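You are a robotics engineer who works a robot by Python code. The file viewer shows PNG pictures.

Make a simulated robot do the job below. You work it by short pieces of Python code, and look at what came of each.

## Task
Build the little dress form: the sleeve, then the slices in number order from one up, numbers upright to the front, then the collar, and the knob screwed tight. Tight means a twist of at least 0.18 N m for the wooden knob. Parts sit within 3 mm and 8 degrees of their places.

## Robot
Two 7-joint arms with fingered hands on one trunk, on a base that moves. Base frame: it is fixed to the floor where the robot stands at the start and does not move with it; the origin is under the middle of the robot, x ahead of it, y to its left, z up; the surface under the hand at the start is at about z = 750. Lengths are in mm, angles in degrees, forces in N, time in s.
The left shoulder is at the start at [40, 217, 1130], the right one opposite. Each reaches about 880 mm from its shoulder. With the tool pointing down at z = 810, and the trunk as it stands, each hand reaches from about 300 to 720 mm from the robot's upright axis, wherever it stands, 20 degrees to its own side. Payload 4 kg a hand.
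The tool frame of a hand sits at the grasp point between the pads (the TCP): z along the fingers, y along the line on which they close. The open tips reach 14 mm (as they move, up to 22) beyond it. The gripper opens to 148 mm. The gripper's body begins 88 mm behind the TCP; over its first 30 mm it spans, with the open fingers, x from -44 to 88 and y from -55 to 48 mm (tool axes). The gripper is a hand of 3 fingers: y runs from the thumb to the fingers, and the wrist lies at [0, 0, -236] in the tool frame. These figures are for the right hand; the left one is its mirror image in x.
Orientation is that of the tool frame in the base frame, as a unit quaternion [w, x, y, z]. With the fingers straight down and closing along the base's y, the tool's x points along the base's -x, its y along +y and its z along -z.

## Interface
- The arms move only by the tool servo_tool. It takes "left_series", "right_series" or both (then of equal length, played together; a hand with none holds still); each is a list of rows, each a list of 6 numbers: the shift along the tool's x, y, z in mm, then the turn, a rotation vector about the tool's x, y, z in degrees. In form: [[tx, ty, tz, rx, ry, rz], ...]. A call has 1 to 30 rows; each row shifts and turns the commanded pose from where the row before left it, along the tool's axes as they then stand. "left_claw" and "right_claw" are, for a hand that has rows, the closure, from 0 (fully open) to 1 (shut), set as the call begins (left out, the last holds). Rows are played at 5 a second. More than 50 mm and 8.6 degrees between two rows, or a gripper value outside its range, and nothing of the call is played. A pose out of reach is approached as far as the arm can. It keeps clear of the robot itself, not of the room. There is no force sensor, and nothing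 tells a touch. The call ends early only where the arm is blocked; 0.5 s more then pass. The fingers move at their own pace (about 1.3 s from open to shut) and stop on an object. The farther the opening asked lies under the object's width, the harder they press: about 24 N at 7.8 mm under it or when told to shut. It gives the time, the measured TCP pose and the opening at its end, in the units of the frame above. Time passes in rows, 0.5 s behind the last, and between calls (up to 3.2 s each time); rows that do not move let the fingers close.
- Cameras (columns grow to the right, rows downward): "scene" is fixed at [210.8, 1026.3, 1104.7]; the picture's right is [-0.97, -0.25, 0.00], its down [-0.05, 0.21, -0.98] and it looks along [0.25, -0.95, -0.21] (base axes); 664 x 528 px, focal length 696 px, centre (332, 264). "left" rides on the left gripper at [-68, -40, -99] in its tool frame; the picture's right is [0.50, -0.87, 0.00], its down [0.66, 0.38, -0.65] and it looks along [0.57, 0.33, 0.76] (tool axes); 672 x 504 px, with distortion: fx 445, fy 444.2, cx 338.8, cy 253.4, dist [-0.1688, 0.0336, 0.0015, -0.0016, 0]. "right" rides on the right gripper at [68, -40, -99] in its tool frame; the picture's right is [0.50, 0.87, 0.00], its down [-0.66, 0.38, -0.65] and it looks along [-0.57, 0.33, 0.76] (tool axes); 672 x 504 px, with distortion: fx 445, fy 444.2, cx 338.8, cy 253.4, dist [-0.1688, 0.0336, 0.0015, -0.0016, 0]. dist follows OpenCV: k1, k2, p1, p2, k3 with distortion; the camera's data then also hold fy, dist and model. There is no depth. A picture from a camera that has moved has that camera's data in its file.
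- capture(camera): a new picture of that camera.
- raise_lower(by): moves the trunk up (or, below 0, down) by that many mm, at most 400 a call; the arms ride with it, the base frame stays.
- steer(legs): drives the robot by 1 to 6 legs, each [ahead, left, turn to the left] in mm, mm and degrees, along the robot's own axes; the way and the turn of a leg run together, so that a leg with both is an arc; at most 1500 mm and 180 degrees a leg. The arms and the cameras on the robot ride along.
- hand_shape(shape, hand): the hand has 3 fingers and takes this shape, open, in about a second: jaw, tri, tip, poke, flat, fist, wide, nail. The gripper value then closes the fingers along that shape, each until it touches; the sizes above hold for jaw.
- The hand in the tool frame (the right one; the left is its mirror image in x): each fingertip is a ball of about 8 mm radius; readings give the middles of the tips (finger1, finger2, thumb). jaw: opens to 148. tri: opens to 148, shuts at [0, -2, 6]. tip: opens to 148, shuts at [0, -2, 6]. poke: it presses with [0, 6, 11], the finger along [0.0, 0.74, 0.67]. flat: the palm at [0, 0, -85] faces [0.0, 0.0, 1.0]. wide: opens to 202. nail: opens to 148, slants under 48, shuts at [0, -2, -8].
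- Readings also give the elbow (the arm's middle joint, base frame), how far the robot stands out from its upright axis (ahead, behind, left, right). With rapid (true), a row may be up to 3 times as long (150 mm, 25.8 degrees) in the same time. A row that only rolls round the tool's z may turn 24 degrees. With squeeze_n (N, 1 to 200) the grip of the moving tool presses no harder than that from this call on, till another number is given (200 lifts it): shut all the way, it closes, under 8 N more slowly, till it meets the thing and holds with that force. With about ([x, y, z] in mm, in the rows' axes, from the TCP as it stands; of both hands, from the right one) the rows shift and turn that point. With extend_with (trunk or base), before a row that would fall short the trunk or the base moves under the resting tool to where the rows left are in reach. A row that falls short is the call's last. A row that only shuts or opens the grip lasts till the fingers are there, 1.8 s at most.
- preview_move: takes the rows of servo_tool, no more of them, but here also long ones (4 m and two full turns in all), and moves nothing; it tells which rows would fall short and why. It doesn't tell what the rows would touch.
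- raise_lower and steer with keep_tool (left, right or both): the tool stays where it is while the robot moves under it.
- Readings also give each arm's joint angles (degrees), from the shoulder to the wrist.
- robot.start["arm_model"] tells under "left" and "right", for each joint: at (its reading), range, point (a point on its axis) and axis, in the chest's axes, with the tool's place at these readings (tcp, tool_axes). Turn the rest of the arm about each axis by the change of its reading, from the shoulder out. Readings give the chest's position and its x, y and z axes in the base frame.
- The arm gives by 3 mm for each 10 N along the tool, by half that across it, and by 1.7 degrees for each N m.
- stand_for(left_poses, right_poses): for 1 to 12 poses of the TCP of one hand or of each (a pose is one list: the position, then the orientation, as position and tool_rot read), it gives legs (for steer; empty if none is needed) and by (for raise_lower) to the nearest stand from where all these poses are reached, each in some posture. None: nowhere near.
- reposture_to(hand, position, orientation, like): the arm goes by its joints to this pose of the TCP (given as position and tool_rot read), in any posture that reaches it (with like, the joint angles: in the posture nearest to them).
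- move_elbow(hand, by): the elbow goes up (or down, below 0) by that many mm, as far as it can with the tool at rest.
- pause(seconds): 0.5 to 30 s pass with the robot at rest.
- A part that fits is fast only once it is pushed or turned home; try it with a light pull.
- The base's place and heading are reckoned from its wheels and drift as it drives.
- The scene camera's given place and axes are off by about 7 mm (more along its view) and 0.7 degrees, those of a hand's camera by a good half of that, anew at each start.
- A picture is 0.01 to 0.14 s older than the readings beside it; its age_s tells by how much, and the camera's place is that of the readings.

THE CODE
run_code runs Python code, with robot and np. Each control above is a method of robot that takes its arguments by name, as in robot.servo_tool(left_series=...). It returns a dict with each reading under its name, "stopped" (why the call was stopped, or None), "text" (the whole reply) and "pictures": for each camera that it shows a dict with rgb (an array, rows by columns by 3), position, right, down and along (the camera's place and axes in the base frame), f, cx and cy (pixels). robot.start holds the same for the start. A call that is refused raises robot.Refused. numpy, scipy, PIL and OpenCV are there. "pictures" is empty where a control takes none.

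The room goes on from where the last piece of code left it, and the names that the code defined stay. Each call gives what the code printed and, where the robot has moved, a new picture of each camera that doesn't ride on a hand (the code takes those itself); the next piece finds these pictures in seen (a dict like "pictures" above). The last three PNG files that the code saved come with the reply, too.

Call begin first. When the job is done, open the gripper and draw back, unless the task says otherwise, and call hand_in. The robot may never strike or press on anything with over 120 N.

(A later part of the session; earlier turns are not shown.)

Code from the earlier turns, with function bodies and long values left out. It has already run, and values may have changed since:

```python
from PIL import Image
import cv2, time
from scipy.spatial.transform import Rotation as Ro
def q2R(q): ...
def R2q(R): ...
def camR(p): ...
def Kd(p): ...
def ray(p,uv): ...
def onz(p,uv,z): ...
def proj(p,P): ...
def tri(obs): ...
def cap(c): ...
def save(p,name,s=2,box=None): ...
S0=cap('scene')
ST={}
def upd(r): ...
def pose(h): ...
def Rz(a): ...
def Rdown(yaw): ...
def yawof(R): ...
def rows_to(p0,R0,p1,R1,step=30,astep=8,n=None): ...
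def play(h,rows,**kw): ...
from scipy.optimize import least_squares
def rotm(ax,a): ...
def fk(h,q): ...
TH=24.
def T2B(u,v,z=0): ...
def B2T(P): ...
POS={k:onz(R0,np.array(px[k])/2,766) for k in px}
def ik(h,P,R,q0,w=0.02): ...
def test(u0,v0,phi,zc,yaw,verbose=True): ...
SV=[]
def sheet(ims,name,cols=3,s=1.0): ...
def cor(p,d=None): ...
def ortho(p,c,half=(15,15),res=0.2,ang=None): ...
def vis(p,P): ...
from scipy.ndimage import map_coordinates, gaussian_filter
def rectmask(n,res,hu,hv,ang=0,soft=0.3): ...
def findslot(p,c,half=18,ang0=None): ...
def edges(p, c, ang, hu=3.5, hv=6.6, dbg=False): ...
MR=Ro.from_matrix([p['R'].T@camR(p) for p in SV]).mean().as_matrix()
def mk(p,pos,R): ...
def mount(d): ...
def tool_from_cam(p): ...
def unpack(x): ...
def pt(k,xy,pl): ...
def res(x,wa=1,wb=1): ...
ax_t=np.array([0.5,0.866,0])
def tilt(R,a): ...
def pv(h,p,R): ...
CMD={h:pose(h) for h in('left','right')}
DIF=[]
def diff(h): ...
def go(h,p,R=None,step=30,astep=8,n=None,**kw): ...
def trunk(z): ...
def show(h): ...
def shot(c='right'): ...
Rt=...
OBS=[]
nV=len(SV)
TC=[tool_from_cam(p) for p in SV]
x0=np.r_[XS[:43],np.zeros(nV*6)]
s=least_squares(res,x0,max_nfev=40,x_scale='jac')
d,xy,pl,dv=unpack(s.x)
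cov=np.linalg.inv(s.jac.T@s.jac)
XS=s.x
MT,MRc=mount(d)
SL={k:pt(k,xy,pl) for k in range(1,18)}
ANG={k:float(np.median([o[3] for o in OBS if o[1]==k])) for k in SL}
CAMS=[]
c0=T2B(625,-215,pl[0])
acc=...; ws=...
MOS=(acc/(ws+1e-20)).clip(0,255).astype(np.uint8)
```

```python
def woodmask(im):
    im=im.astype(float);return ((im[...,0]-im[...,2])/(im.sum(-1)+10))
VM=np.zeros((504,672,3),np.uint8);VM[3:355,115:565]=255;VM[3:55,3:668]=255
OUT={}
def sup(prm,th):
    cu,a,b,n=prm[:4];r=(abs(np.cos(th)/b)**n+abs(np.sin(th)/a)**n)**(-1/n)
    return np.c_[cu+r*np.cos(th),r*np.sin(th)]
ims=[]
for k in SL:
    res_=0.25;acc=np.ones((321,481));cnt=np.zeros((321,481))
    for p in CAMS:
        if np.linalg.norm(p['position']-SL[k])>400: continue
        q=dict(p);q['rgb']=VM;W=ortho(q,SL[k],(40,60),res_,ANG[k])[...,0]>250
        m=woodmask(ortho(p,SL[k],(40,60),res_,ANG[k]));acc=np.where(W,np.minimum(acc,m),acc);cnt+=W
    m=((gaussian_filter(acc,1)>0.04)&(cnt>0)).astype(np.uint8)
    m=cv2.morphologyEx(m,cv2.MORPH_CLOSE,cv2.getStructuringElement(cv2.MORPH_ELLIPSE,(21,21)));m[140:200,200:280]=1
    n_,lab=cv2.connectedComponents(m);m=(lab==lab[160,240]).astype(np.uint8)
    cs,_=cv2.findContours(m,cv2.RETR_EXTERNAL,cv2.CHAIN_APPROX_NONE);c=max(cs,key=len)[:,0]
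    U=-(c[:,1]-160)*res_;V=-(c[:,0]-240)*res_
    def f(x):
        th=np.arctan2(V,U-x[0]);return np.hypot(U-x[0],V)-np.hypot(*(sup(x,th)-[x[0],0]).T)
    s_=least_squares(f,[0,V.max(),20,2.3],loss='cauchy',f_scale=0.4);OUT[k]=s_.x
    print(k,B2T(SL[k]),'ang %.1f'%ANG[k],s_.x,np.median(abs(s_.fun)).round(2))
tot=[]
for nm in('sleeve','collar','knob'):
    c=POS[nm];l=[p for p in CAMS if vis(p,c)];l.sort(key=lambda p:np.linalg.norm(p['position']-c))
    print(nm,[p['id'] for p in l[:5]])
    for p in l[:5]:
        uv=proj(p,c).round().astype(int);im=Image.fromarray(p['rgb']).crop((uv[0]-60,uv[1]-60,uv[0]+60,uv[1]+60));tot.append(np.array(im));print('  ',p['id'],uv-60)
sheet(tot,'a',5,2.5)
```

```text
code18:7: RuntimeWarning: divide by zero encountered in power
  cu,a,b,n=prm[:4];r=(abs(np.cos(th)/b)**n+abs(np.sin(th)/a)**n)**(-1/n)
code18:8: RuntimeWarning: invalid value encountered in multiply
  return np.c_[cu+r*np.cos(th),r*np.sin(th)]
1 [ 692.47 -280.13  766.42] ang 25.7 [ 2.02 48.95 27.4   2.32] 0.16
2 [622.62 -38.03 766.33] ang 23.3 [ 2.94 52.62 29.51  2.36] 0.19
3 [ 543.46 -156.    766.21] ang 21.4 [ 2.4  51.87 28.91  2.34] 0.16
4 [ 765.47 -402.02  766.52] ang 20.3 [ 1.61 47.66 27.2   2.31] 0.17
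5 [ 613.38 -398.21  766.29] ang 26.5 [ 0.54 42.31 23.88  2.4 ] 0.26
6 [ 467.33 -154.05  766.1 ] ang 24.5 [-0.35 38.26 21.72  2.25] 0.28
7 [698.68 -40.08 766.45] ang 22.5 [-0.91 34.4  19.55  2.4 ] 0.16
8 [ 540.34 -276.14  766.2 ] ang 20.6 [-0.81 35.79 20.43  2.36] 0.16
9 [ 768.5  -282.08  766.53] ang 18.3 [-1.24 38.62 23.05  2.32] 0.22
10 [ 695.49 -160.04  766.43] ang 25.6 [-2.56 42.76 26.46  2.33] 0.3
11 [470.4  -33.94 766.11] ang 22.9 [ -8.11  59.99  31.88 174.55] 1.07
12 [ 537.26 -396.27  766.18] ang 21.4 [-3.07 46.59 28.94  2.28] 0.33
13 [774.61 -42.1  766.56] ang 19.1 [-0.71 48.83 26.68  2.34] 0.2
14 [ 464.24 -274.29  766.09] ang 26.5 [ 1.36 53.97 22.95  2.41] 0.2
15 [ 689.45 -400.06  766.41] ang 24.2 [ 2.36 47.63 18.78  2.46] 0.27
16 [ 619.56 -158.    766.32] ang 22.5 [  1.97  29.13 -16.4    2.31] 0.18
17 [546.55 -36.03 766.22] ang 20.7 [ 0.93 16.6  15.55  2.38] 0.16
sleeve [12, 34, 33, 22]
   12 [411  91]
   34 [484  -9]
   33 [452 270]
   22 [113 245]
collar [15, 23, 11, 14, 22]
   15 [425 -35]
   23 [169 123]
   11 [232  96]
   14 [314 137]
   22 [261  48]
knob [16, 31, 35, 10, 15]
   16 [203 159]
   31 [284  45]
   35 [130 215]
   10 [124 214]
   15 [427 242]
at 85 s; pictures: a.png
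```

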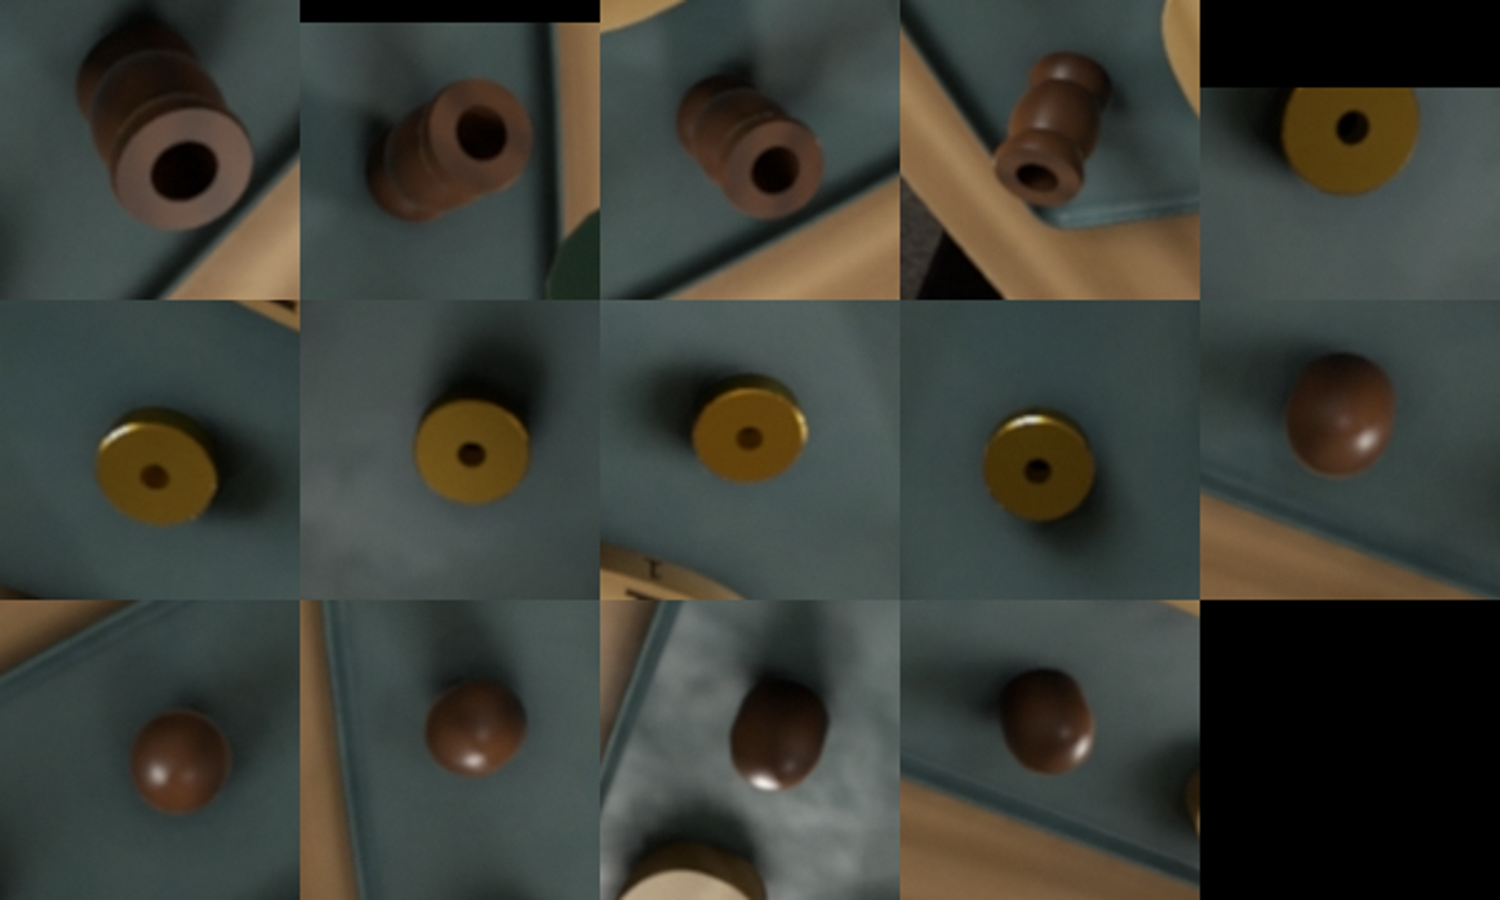

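```python
CI={p['id']:p for p in CAMS}
def t2(l): return tri([(CI[i],np.array(o)+(np.array(q)%300+0.5)/2.5-0.5) for i,o,q in l])
PS,e=t2([(12,(411,91),(184,171)),(34,(484,-9),(481,133)),(33,(452,270),(774,169)),(22,(113,245),(1037,177))]);print('sleeve',B2T(PS),e)
PC,e=t2([(15,(425,-35),(1352,128)),(23,(169,123),(154,476)),(11,(232,96),(471,455)),(14,(314,137),(749,438)),(22,(261,48),(1037,471))]);print('collar',B2T(PC),e)
PK,e=t2([(16,(203,159),(1340,415)),(31,(284,45),(180,760)),(35,(130,215),(475,728)),(10,(124,214),(779,733)),(15,(427,242),(1048,720))]);print('knob',B2T(PK),e)
OUT[16][2]=abs(OUT[16][2]);OUT[11]=np.array([-4.5,45.5,29.8,2.33])
sheet([ortho(CI[12],PS,(20,20),0.1),ortho(CI[23],PC,(20,20),0.1),ortho(CI[31],PK,(20,20),0.1)],'a',3,1)
go('right',T2B(620,-100,1000),Rdown(114),step=40)
trunk(1290);show('right')
ROD=np.array([393,468,1056.])
print(pv('right',ROD+[0,0,60],Rdown(114)))
```

```text
sleeve [ 461.45 -394.67  798.17] [array([-0.27, -0.08]), array([-0.06, -0.08]), array([0.2 , 0.25]), array([ 0.04, -0.08])]
collar [ 616.54 -278.38  762.44] [array([-0.01, -0.08]), array([-0.18,  0.2 ]), array([ 0.14, -0.27]), array([-0.03,  0.19]), array([ 0.04, -0.22])]
knob [ 771.53 -162.3   764.7 ] [array([-0.03, -0.21]), array([-0.43,  0.91]), array([-0.05, -0.24]), array([-0.01,  0.54]), array([-1.09,  0.19])]
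right T [ 624.3 -100.7 1133.3] yaw 113.8 dif [ 4.23  1.08 -0.4  -0.06 -0.1  -0.17] gap 147.9 q [-16 122   4 113 -88  78  46] chest z 1292.1
right hand would fall short: row 6, 7 (row 6: joint 1, 2 at its end (1 is at the shoulder); short by 28.0 mm and 0.0 degrees; another posture of the arm reaches the last pose; with extend_with the robot looks for a place from which the rows are in reach)
right fingertips at the last pose, as now bent (base frame): [[383.0, 386.0, 1109.0], [325.0, 516.0, 1110.0], [466.0, 501.0, 1110.0]]
at 89 s; pictures: scene, a.png
```

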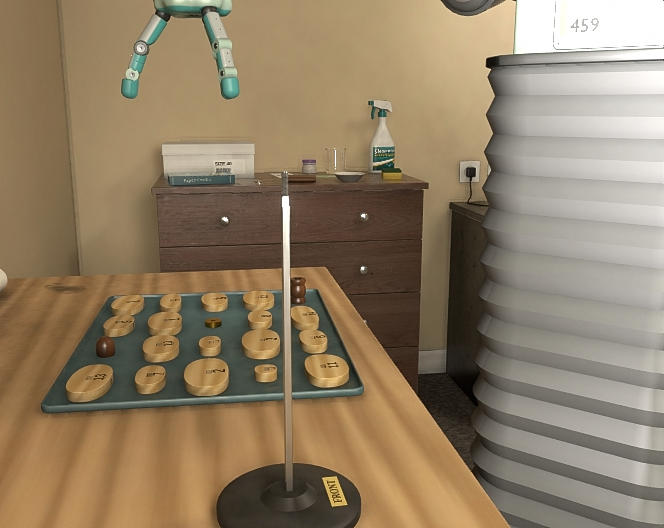

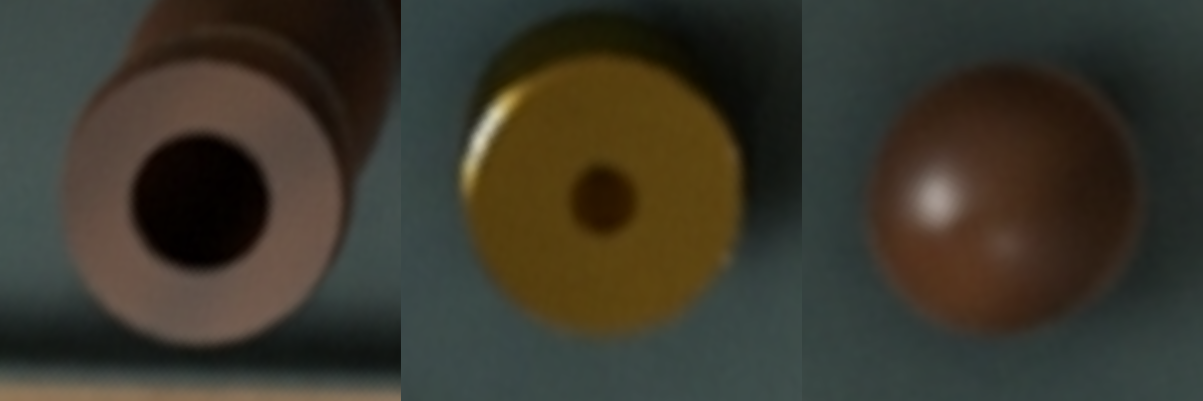

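```python
print(ST['right_elbow'])
for i in range(2):
    r=upd(robot.move_elbow(hand='right',by=-130));show('right');print(ST['right_elbow'])
print(r['text'])
print(pv('right',ROD+[0,0,60],Rdown(114)))
```

```text
[591.4, -101.8, 1469.8]
right T [ 624.  -100.8 1133.6] yaw 113.8 dif [ 4.03  0.88 -0.1  -0.06 -0.1  -0.17] gap 147.9 q [ -50  101   59  113 -120  116   38] chest z 1293.5
[632.8, -119.7, 1339.7]
right T [ 624.  -101.1 1133.5] yaw 113.8 dif [ 4.13  0.68 -0.2  -0.06 -0.1  -0.17] gap 147.9 q [ -64  100   75  113 -124  122   36] chest z 1291.2
[633.3, -117.4, 1325.2]
t: 91.7
left_position: [-70.8, 426.1, 1295.9]
left_tool_rot: [0.0, 0.921, -0.39, -0.002]
left_finger_gap: 147.8
left_shape: jaw
left_fingertips: [[-71.4, 41.3, 6.2], [70.6, 41.2, 6.1], [0.5, -81.5, 6.6]]
left_joint angles: [119.9, 54.4, -81.8, 111.8, -119.8, 147.3, -19.7]
left_elbow: [-319.3, 378.8, 1412.9]
right_position: [611.2, 161.5, 1133.5]
right_tool_rot: [0.0, 0.838, -0.546, 0.001]
right_finger_gap: 147.9
right_shape: jaw
right_fingertips: [[71.0, 41.4, 5.9], [-70.6, 40.6, 5.5], [-0.4, -81.9, 6.4]]
right_joint angles: [-63.8, 99.7, 75.1, 112.8, -124.0, 121.8, 35.7]
right_elbow: [633.3, -117.4, 1325.2]
right hand out of reach, approached as far as the arm can: row 1
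trunk travel left (down, up): [-463.0, 43.0]
robot x, y, heading: [52.8, -27.3, 69.1]
stands out: [470.0, 276.0, 565.0, 641.0]
chest position: [57.5, -23.8, 1291.2]
chest axes: [[0.3587, 0.9334, -0.0034], [-0.9334, 0.3587, 0.0006], [0.0018, 0.0029, 1.0]]
right hand would fall short: row 6, 7 (row 6: joint 1, 2 at its end (1 is at the shoulder); short by 28.0 mm and 0.0 degrees; another posture of the arm reaches the last pose; with extend_with the robot looks for a place from which the rows are in reach)
right fingertips at the last pose, as now bent (base frame): [[383.0, 387.0, 1109.0], [325.0, 517.0, 1109.0], [466.0, 502.0, 1110.0]]
at 92 s; pictures: scene
```

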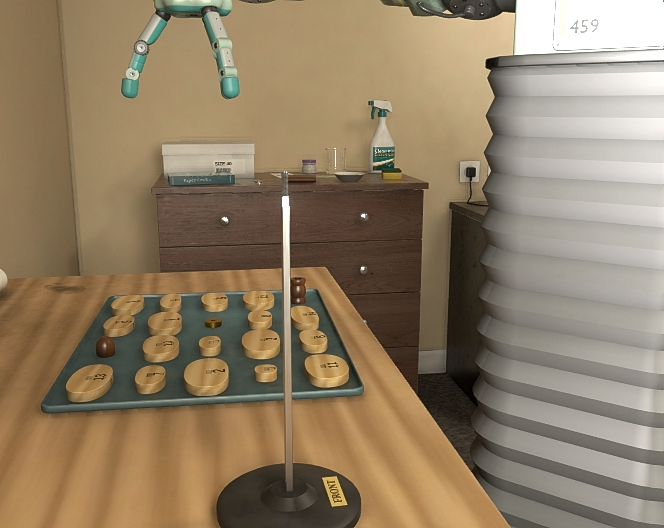

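```python
def repost(h,p,R,like):
    r=upd(robot.reposture_to(hand=h,position=[float(x) for x in p],orientation=R2q(R),like=[float(x) for x in like]));CMD[h]=(np.array(p,float),R);return r
r=repost('right',T2B(620,-100,1133),Rdown(114),[105,80,-95,113,-122,118,36]);show('right');print(ST['t'],ST['right_elbow'])
print(pv('right',ROD+[0,0,60],Rdown(114)))
```

```text
right T [ 619.9 -100.4 1133.7] yaw 113.9 dif [ 0.03 -0.42  0.7   0.03  0.25 -0.08] gap 147.9 q [ -67  100   81  113 -125  125   34] chest z 1282.7
98.2 [634.8, -118.6, 1314.1]
right hand would fall short: row 6, 7 (row 6: joint 1, 2 at its end (1 is at the shoulder); short by 27.0 mm and 0.0 degrees; another posture of the arm reaches the last pose; with extend_with the robot looks for a place from which the rows are in reach)
right fingertips at the last pose, as now bent (base frame): [[384.0, 387.0, 1108.0], [326.0, 516.0, 1108.0], [467.0, 502.0, 1108.0]]
at 98 s; pictures: scene
```

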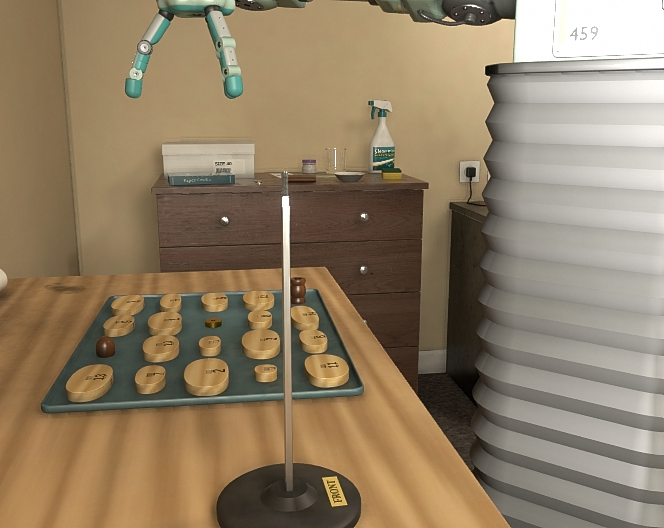

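```python
print(r['text'])
go('right',T2B(640,-330,1100),Rdown(114),step=40);show('right')
r=repost('right',T2B(640,-330,1080),Rdown(114),[100,112,-95,108,-130,120,3]);show('right');print(ST['t'],ST['right_elbow'])
print(pv('right',ROD+[0,0,60],Rdown(114)))
```

```text
t: 98.2
left_position: [-70.9, 426.0, 1296.1]
left_tool_rot: [0.0, 0.921, -0.39, -0.002]
left_finger_gap: 147.8
left_shape: jaw
left_fingertips: [[-71.4, 41.3, 6.2], [70.6, 41.2, 6.1], [0.5, -81.5, 6.6]]
left_joint angles: [121.5, 53.9, -82.6, 110.7, -119.8, 148.3, -20.9]
left_elbow: [-320.8, 375.0, 1412.6]
right_position: [607.1, 160.4, 1133.7]
right_tool_rot: [0.001, 0.838, -0.545, -0.002]
right_finger_gap: 147.9
right_shape: jaw
right_fingertips: [[71.0, 41.4, 5.9], [-70.6, 40.6, 5.5], [-0.4, -81.9, 6.4]]
right_joint angles: [-67.2, 99.5, 80.8, 113.1, -125.2, 125.2, 34.2]
right_elbow: [634.8, -118.6, 1314.1]
trunk travel left (down, up): [-463.0, 43.0]
robot x, y, heading: [52.8, -27.3, 69.1]
stands out: [470.0, 276.0, 563.0, 640.0]
chest position: [56.5, -24.8, 1282.7]
chest axes: [[0.3587, 0.9334, -0.0033], [-0.9334, 0.3587, 0.0006], [0.0018, 0.0029, 1.0]]
right T [ 643.1 -328.7 1098.3] yaw 113.9 dif [ 2.31  2.46 -1.7   0.12  0.19 -0.08] gap 147.9 q [ -61   72   82  104 -150  143  -16] chest z 1286.2
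right T [ 640.9 -331.  1079.6] yaw 114.1 dif [ 1.21 -0.54 -0.4  -0.22 -0.13  0.08] gap 147.9 q [  86  109  -80  104 -127  117    1] chest z 1277.6
106.7 [571.5, -280.0, 1292.0]
every row is in reach
right fingertips at the last pose, as now bent (base frame): [[384.0, 387.0, 1113.0], [326.0, 517.0, 1113.0], [468.0, 502.0, 1113.0]]
at 107 s; pictures: scene
```

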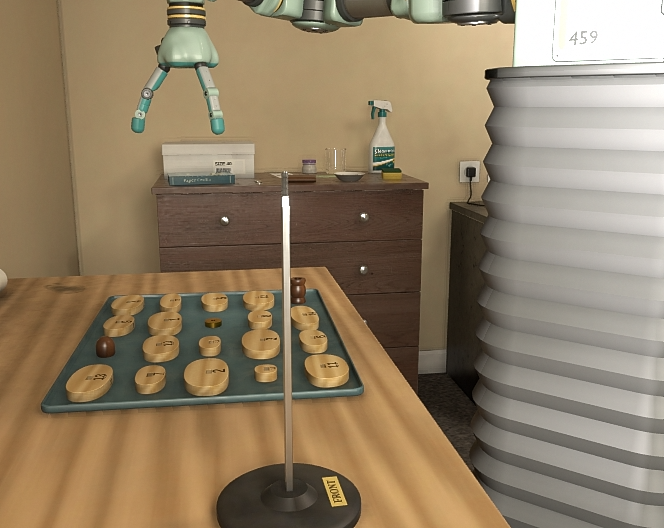

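```python
trunk(1310)
go('right',T2B(600,0,1120),Rdown(114),step=40);show('right')
RV=[]
def fixcam(p):
    # fuse TCP reading and camera data, apply the calibrated mount
    P2,R2=tool_from_cam(p);P=(p['P']+P2)/2;R=Ro.from_matrix([p['R'],R2]).mean().as_matrix()
    q=mk(p,P+R@MT,R@MRc);q['Pf']=P;q['Rf']=R;return q
for off,yw in [((0,0,50),114),((0,0,35),114),((0,0,35),150),((0,0,35),204),((0,0,35),84),((0,0,35),54)]:
    go('right',ROD+off,Rdown(yw),step=30);RV.append(fixcam(shot()));show('right')
sheet(RV,'a',3,0.8)
```

```text
right T [ 598.2   -0.6 1118. ] yaw 114.2 dif [-1.43 -1.24 -2.    0.1  -0.06  0.18] gap 147.9 q [  86   66  -77  113 -131  122   49] chest z 1316.8
right T [ 548.5  267.1 1102.3] yaw 114.2 dif [-0.6  -0.9  -3.7  -0.06 -0.1   0.18] gap 147.9 q [  87   24  -80   77 -137  122   56] chest z 1315.0
right T [ 550.   268.1 1088.6] yaw 114.2 dif [ 0.4   0.6  -2.4   0.1  -0.06  0.18] gap 147.9 q [  86   24  -80   77 -137  120   56] chest z 1315.0
right T [ 549.2  269.1 1089.9] yaw 150.1 dif [-0.7   1.2  -1.1  -0.03 -0.11  0.09] gap 147.9 q [  89   24  -86   77 -130  115   24] chest z 1315.0
right T [ 548.9  269.4 1090.4] yaw -155.9 dif [-1.1   1.4  -0.6  -0.25  0.06  0.13] gap 147.9 q [  93   24  -93   76 -121  108  -27] chest z 1315.0
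right T [ 550.9  268.7 1088.7] yaw 84.2 dif [ 1.    1.6  -2.3  -0.32  0.02  0.16] gap 147.9 q [  84   24  -76   76 -142  124   83] chest z 1315.6
right T [ 549.8  268.2 1089.1] yaw 54.1 dif [ 0.2   0.6  -1.9  -0.21  0.15  0.1 ] gap 147.9 q [  83   24  -75   77 -143  125  113] chest z 1318.7
at 126 s; pictures: scene, a.png
```

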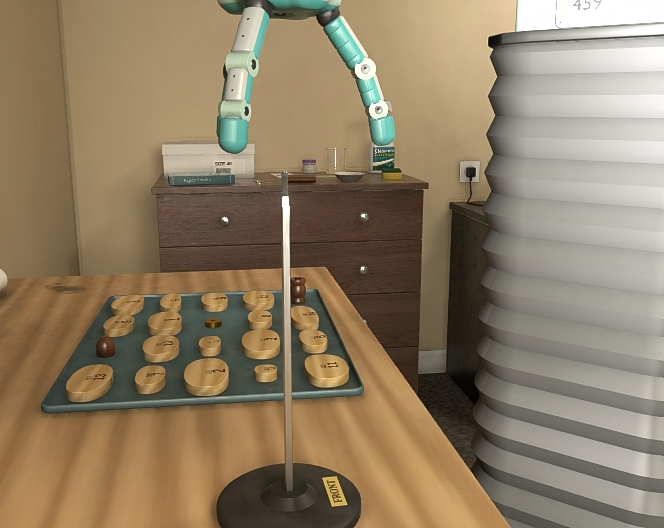

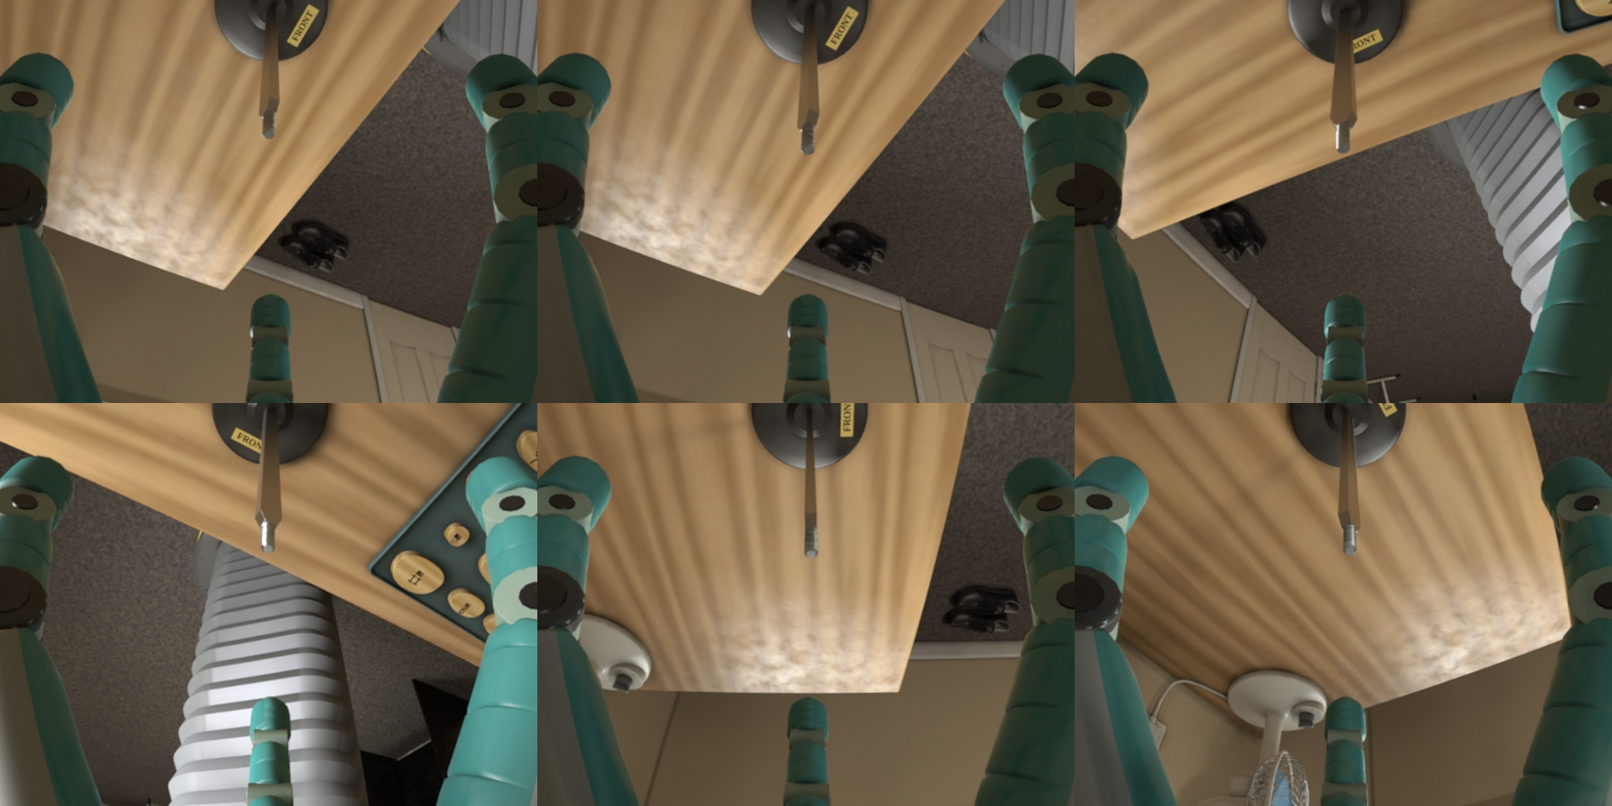

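```python
sheet([p['rgb'][90:210,308:368] for p in RV],'a',6,4.4)
sheet([ortho(p,np.array([393,468,762.]),(70,70),0.3) for p in (RV[0],RV[3],RV[4])],'b',3,1)
```

```text
at 126 s; pictures: a.png, b.png
```

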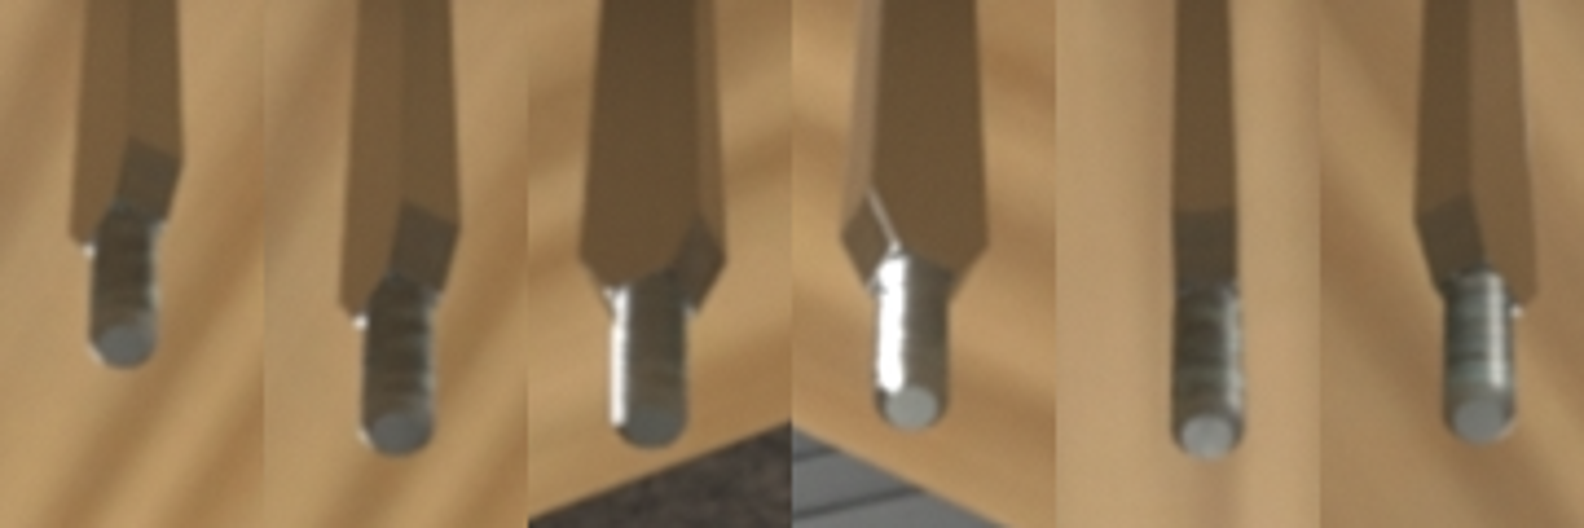

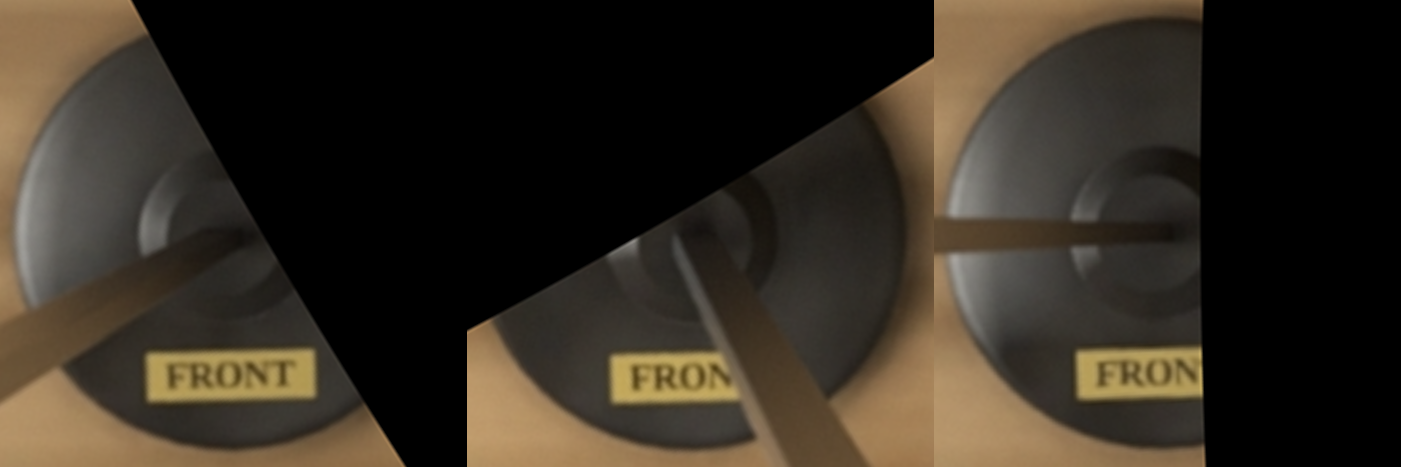

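```python
tp=[(126,346),(134,432),(123,427),(119,407),(151,435),(159,421)]
tp=[np.array([308,90])+(np.array(t)+0.5)/4.4-0.5 for t in tp]
TIP,e=tri(list(zip(RV,tp)));print(TIP,B2T(TIP),np.array(e))
for p,t in zip(RV,tp): print(onz(p,t,TIP[2])-TIP)
# taper corner heights
def cornerz(p,uv,du,dv):
    c=TIP+Rz(25.4)@[du,dv,0];zs=np.arange(980,1060,0.1);u=proj(p,np.c_[np.full(len(zs),c[0]),np.full(len(zs),c[1]),zs]);i=np.argmin(abs(u[:,1]-uv[1]));return zs[i],u[i]-uv
g=lambda x,y:np.array([308,90])+(np.array([x%264,y])+0.5)/4.4-0.5
print(cornerz(RV[4],g(1203,211),0,-6),cornerz(RV[4],g(1203,282),0,-3))
print('scene',proj(S0,TIP))
im=ortho(RV[0],np.array([393,468,762.])+T2B(-43,0),(14,32),0.1);save(im,'a',2)
g_=gaussian_filter(im[...,0].astype(float),2)
xs=np.arange(110,530,10);top=[30+np.argmax(np.gradient(g_[30:110,x-5:x+5].mean(1))) for x in xs];bot=[180+np.argmin(np.gradient(g_[180:260,x-5:x+5].mean(1))) for x in xs]
print(TH-np.degrees(np.polyfit(xs,top,1)[0]),TH-np.degrees(np.polyfit(xs,bot,1)[0]))
# finger kinematics
FT=[]
go('right',T2B(600,100,1120),Rdown(114),step=40)
for c in (0.2,0.4,0.5,0.6,0.7,0.8,0.9,0.5):
    r=upd(robot.servo_tool(right_series=[[0]*6],right_claw=c));p=shot();print(c,ST['right_finger_gap'],ST['right_fingertips']);FT.append((c,ST['right_finger_gap'],ST['right_fingertips'],p))
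sheet([f[3] for f in FT[1:7]],'b',3,0.7)
```

```text
[ 391.4   469.72 1056.79] [ 548.62  269.91 1056.79] [[-1.27  1.98]
 [ 1.31  1.57]
 [-1.54 -1.98]
 [ 0.99  0.34]
 [ 2.17 -1.16]
 [-1.88 -0.77]]
[ 0.4  -0.87  0.  ]
[ 0.77 -0.01  0.  ]
[-0.79 -0.52  0.  ]
[-0.19  0.31  0.  ]
[0.48 0.73 0.  ]
[-0.61  0.37  0.  ]
(np.float64(1030.6000000000115), array([ 2.25, -0.04])) (np.float64(1038.100000000013), array([2.54, 0.04]))
scene [290.33 169.75]
25.391886775627754 25.524668502722335
0.2 117.6 [[58.3, 32.8, 6.0], [-58.7, 33.3, 5.9], [0.0, -67.3, 5.2]]
0.4 88.6 [[45.2, 25.6, 6.2], [-45.1, 26.2, 6.3], [0.1, -52.4, 6.3]]
0.5 73.7 [[38.9, 21.6, 5.6], [-39.1, 22.9, 5.8], [-0.2, -45.7, 6.2]]
0.6 59.8 [[33.6, 18.5, 6.2], [-32.7, 18.7, 6.4], [-0.5, -37.2, 5.8]]
0.7 43.1 [[26.0, 15.3, 6.4], [-25.9, 14.7, 5.2], [0.1, -29.8, 6.2]]
0.8 29.3 [[20.0, 11.2, 5.6], [-19.8, 11.7, 5.0], [0.3, -22.7, 5.7]]
0.9 14.6 [[14.0, 7.7, 6.3], [-12.7, 8.1, 5.3], [-0.3, -14.5, 4.9]]
0.5 73.0 [[39.6, 22.7, 6.3], [-38.3, 22.2, 5.4], [-0.1, -45.3, 6.2]]
at 143 s; pictures: scene, a.png, b.png
```

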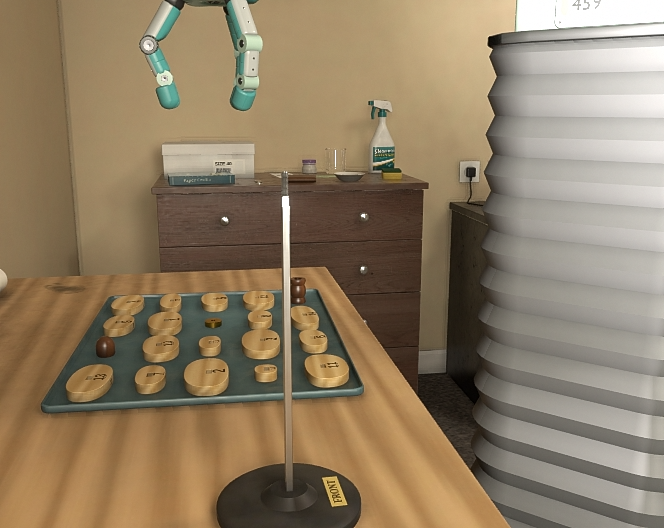

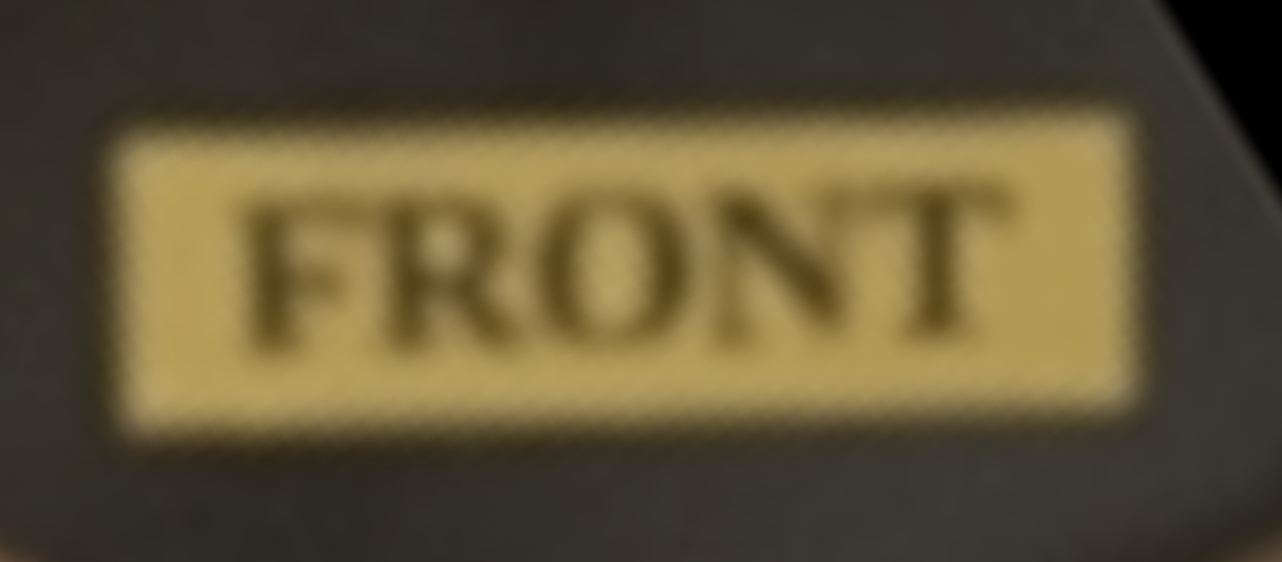

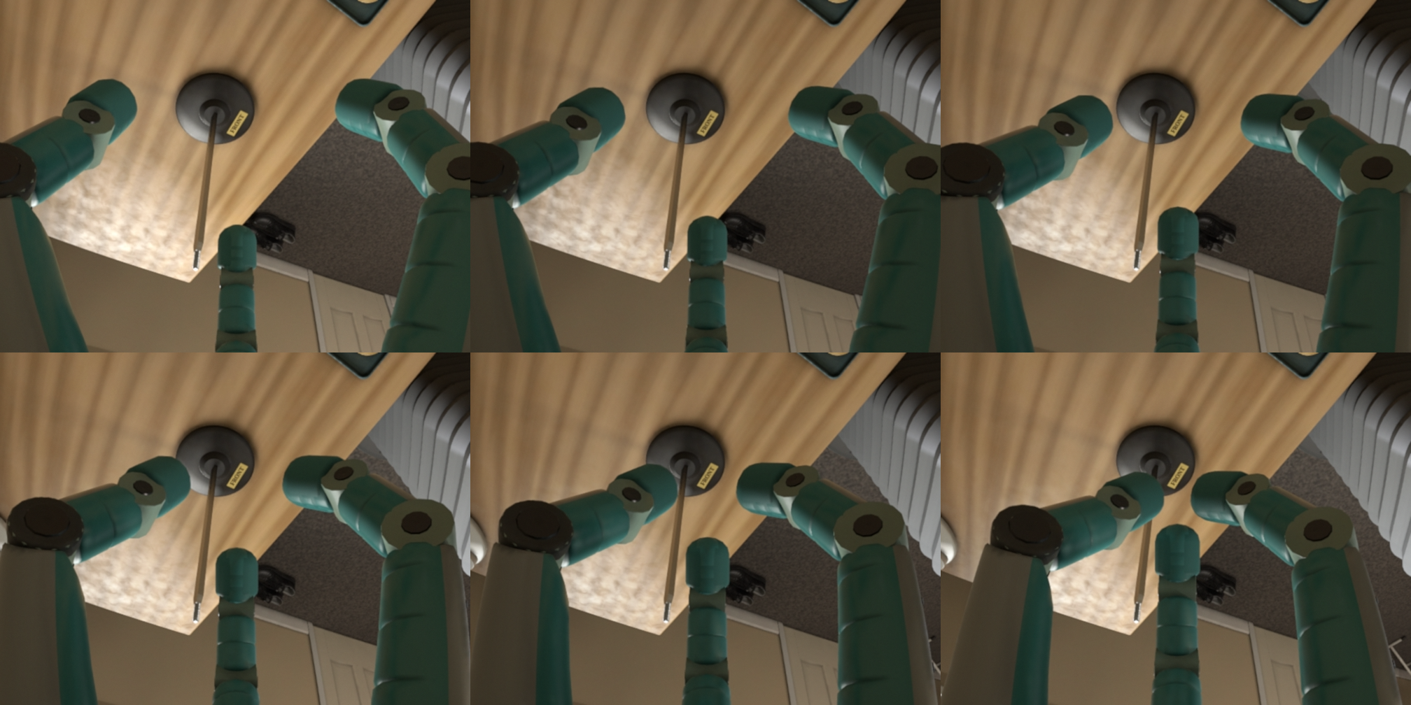

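```python
HEAD=25.45
ims=[]
for c in (T2B(435,-90,757),T2B(815,-110,757),T2B(808,-340,757)):
    l=[p for p in CAMS if vis(p,c)];l.sort(key=lambda p:B2T(p['position']-c)[0]/(p['position']-c)[2])
    for p in [l[0],l[len(l)//2],l[-1]]:
        d_=B2T(p['position']-c);print(p['id'],d_,round(d_[0]/d_[2],2))
        im=ortho(p,c,(30,50),0.2).copy();im=(255*(im/255.)**0.7).astype(np.uint8)
        for y in range(0,301,25): im[y,:12 if y!=150 else 30]=(255,0,0)
        ims.append(im)
sheet(ims,'a',3,1)
```

```text
19 [ 190.83 -189.1   299.84] 0.64
20 [ 343.09 -130.    341.76] 1.0
37 [ 317.37 -154.06  268.54] 1.18
16 [-208.29  -75.6   238.67] -0.87
7 [-138.54 -161.    338.76] -0.41
10 [ -26.77 -291.2   240.78] -0.11
14 [-319.75  -23.56  240.04] -1.33
35 [-143.41  116.93  316.13] -0.45
32 [-29.16  -4.43 316.53] -0.09
at 143 s; pictures: a.png
```

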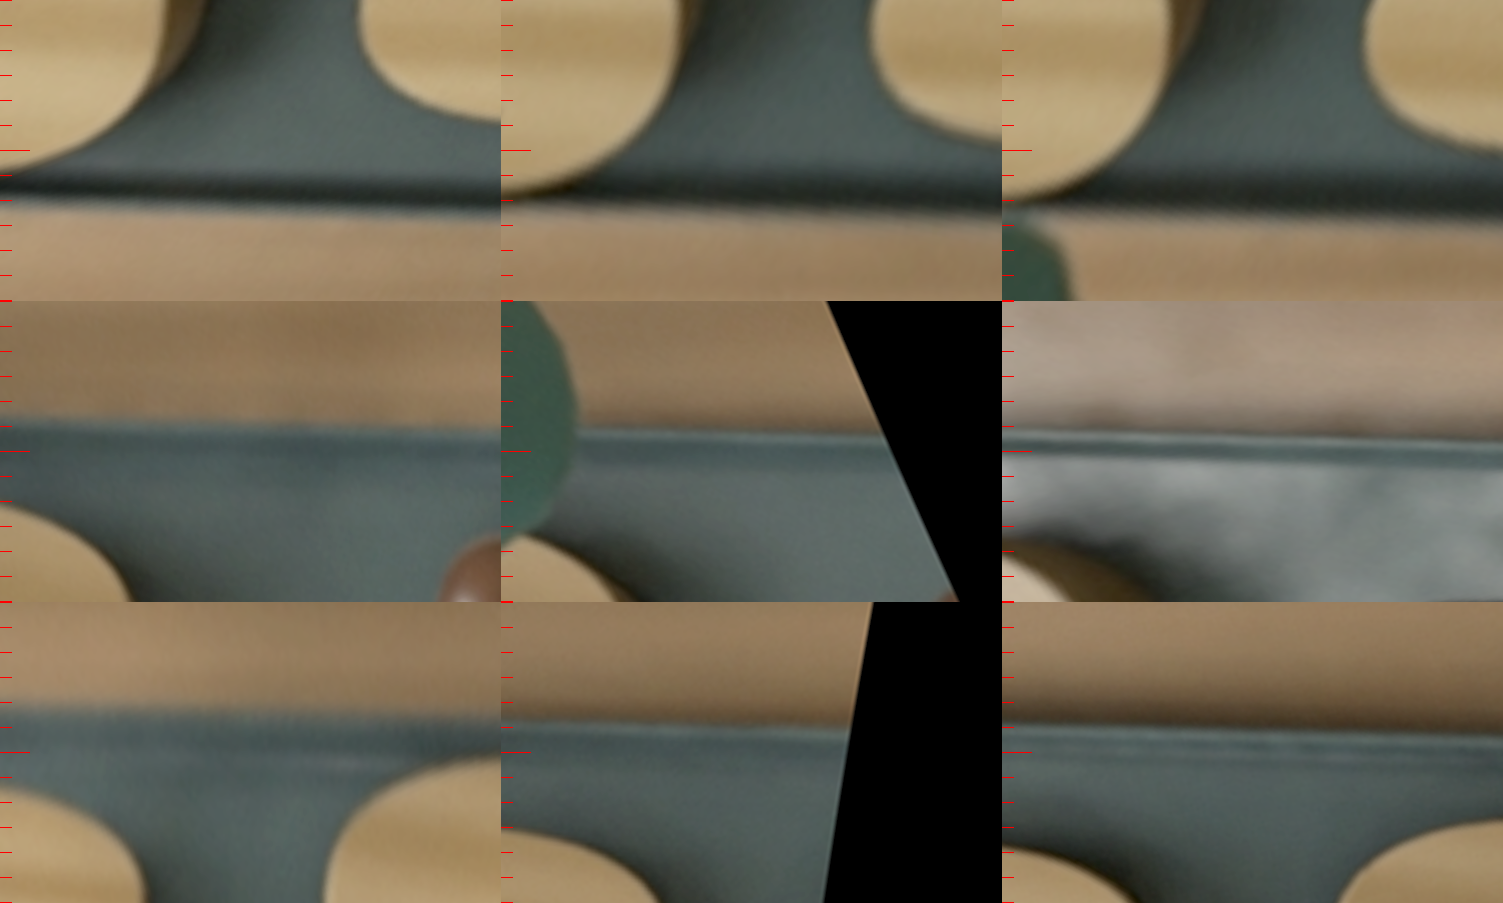

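```python
thh=np.linspace(0,2*np.pi,720,endpoint=False)
def outline(k):
    return (np.c_[sup(OUT[k],thh),np.zeros(720)]@Rz(ANG[k]).T+SL[k])[:,:2]
FD=np.array([[0.866,0.5,0],[-0.866,0.5,0],[0,-1,0]])
def rimclear(P):
    u,v=B2T([P[0],P[1],0])[:2]
    return min(u-(428.5+0.025*(v+90)),(815+0.025*(v+110))-u,18-0.025*(u-625)-v,v-(-458-0.025*(u-625)))
def dist_out(o,P): return np.min(np.linalg.norm(o-P[:2],axis=1))
def plan(k,dy,margin=3.5):
    o=outline(k);R=Rdown(ANG[k]+dy);D=FD@R.T;back=Rz(ANG[k])[:,0]
    f=lambda x:[dist_out(o,SL[k]+back*x[0]+x[1]*d)-8 for d in D]
    x=least_squares(f,[OUT[k][0]+(-4 if dy==90 else 4)*OUT[k][1]/40,OUT[k][2]+16]).x
    C=SL[k]+back*x[0];F=[C+(x[1]+margin)*d for d in D]
    cl=[min(dist_out(outline(j),f_) for f_ in F)-8 for j in SL if j>k]+[min(np.linalg.norm((f_-q)[:2]) for f_ in F)-22 for q in (PC,PK)]
    return dict(C=C,off=x[0],r=x[1],yaw=ANG[k]+dy,dy=dy,nb=min(cl),rim=min(rimclear(f_) for f_ in F)-8)
GP={}
for k in SL:
    a,b=plan(k,90),plan(k,30)
    GP[k]=a if min(a['nb'],a['rim']+2)>=min(6,b['nb'],b['rim']+2) else b
    print(k,*['| off %.1f r %.1f nb %.1f rim %.1f'%(g['off'],g['r'],g['nb'],g['rim']) for g in (a,b)],'->',GP[k]['dy'])
```

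```text
1 | off -5.4 r 42.9 nb 3.0 rim 69.4 | off 9.5 r 42.9 nb 15.6 rim 75.5 -> 30
2 | off -5.1 r 45.6 nb 3.7 rim 6.0 | off 11.0 r 45.6 nb 13.5 rim 5.1 -> 30
3 | off -5.5 r 44.8 nb 10.9 rim 78.1 | off 10.3 r 44.8 nb 8.8 rim 70.6 -> 90
4 | off -5.6 r 42.4 nb 20.1 rim -6.1 | off 8.8 r 42.4 nb 9.9 rim 0.9 -> 30
5 | off -6.2 r 38.6 nb 15.8 rim 13.3 | off 7.3 r 38.6 nb 7.6 rim 17.1 -> 90
6 | off -6.2 r 35.6 nb 28.8 rim 5.6 | off 5.5 r 35.6 nb 32.2 rim -1.1 -> 90
7 | off -6.5 r 33.1 nb 10.4 rim 16.5 | off 4.7 r 33.1 nb 19.8 rim 16.5 -> 90
8 | off -6.5 r 34.1 nb 18.1 rim 82.1 | off 4.9 r 34.1 nb 11.1 rim 75.8 -> 90
9 | off -7.2 r 37.0 nb 47.7 rim 1.0 | off 4.7 r 37.0 nb 69.0 rim 6.8 -> 30
10 | off -8.9 r 40.8 nb 18.8 rim 74.9 | off 3.8 r 40.8 nb 9.1 rim 82.3 -> 90
11 | off -11.0 r 44.3 nb 16.8 rim -2.7 | off 2.0 r 44.3 nb 40.5 rim -13.3 -> 90
12 | off -9.8 r 43.7 nb 32.5 rim 11.3 | off 3.7 r 43.7 nb 62.2 rim 10.1 -> 90
13 | off -8.2 r 42.2 nb 67.1 rim -3.3 | off 6.8 r 42.2 nb 61.5 rim 2.1 -> 30
14 | off -6.8 r 39.1 nb 94.7 rim 1.7 | off 9.5 r 39.1 nb 101.9 rim -0.7 -> 90
15 | off -5.0 r 34.1 nb 79.8 rim 18.3 | off 9.7 r 34.1 nb 107.9 rim 19.8 -> 90
16 | off -2.7 r 29.1 nb 72.2 rim 139.9 | off 6.7 r 29.1 nb 73.0 rim 139.9 -> 90
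17 | off -0.1 r 24.6 nb 211.2 rim 23.2 | off 1.9 r 24.6 nb 202.1 rim 24.2 -> 90
at 143 s; pictures: none, as the robot has not moved
```

```python
def claw_r(r): return float(np.clip(1-(r-8)/74,0,1))
def grip(c,n=1,**kw): return upd(robot.servo_tool(right_series=[[0]*6]*n,right_claw=c,**kw))
go('right',T2B(620,-150,1120),Rdown(114),step=40,right_claw=claw_r(30));show('right')
go('right',T2B(600,-330,1050),Rdown(114),step=40);show('right')
trunk(1200);show('right')
print(pv('right',np.r_[PS[:2],780],Rdown(114)))
go('right',np.r_[PS[:2],850],Rdown(114),step=30);show('right')
p=fixcam(shot());save(p,'a',1.5)
save(S0,'b',10,(283,268,315,312))
print(proj(p,PS))
```

```text
right T [ 620.  -151.5 1121.6] yaw 113.9 dif [ 0.59 -1.34  1.6   0.03 -0.16 -0.08] gap 43.3 q [  89   89  -80  116 -128  120   31] chest z 1316.2
right T [ 597.6 -333.5 1047.2] yaw 114.1 dif [-0.75 -4.17 -2.8  -0.03  0.16  0.08] gap 43.3 q [  84  115  -93  114 -121   97   14] chest z 1316.6
right T [ 596.8 -332.8  931.7] yaw 114.0 dif [-1.75 -3.87 -1.7   0.06  0.1  -0.01] gap 43.3 q [  86  115  -94  114 -122   99   14] chest z 1198.8
every row is in reach
right fingertips at the last pose, as now bent (base frame): [[580.0, -202.0, 773.0], [559.0, -155.0, 773.0], [610.0, -160.0, 773.0]]
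right T [ 458.6 -399.   846.3] yaw 114.0 dif [-0.88 -5.14 -3.7  -0.1   0.06 -0.01] gap 43.3 q [  87  136 -114  128 -128   80   16] chest z 1193.8
[324.68 166.89]
at 151 s; pictures: scene, a.png, b.png
```

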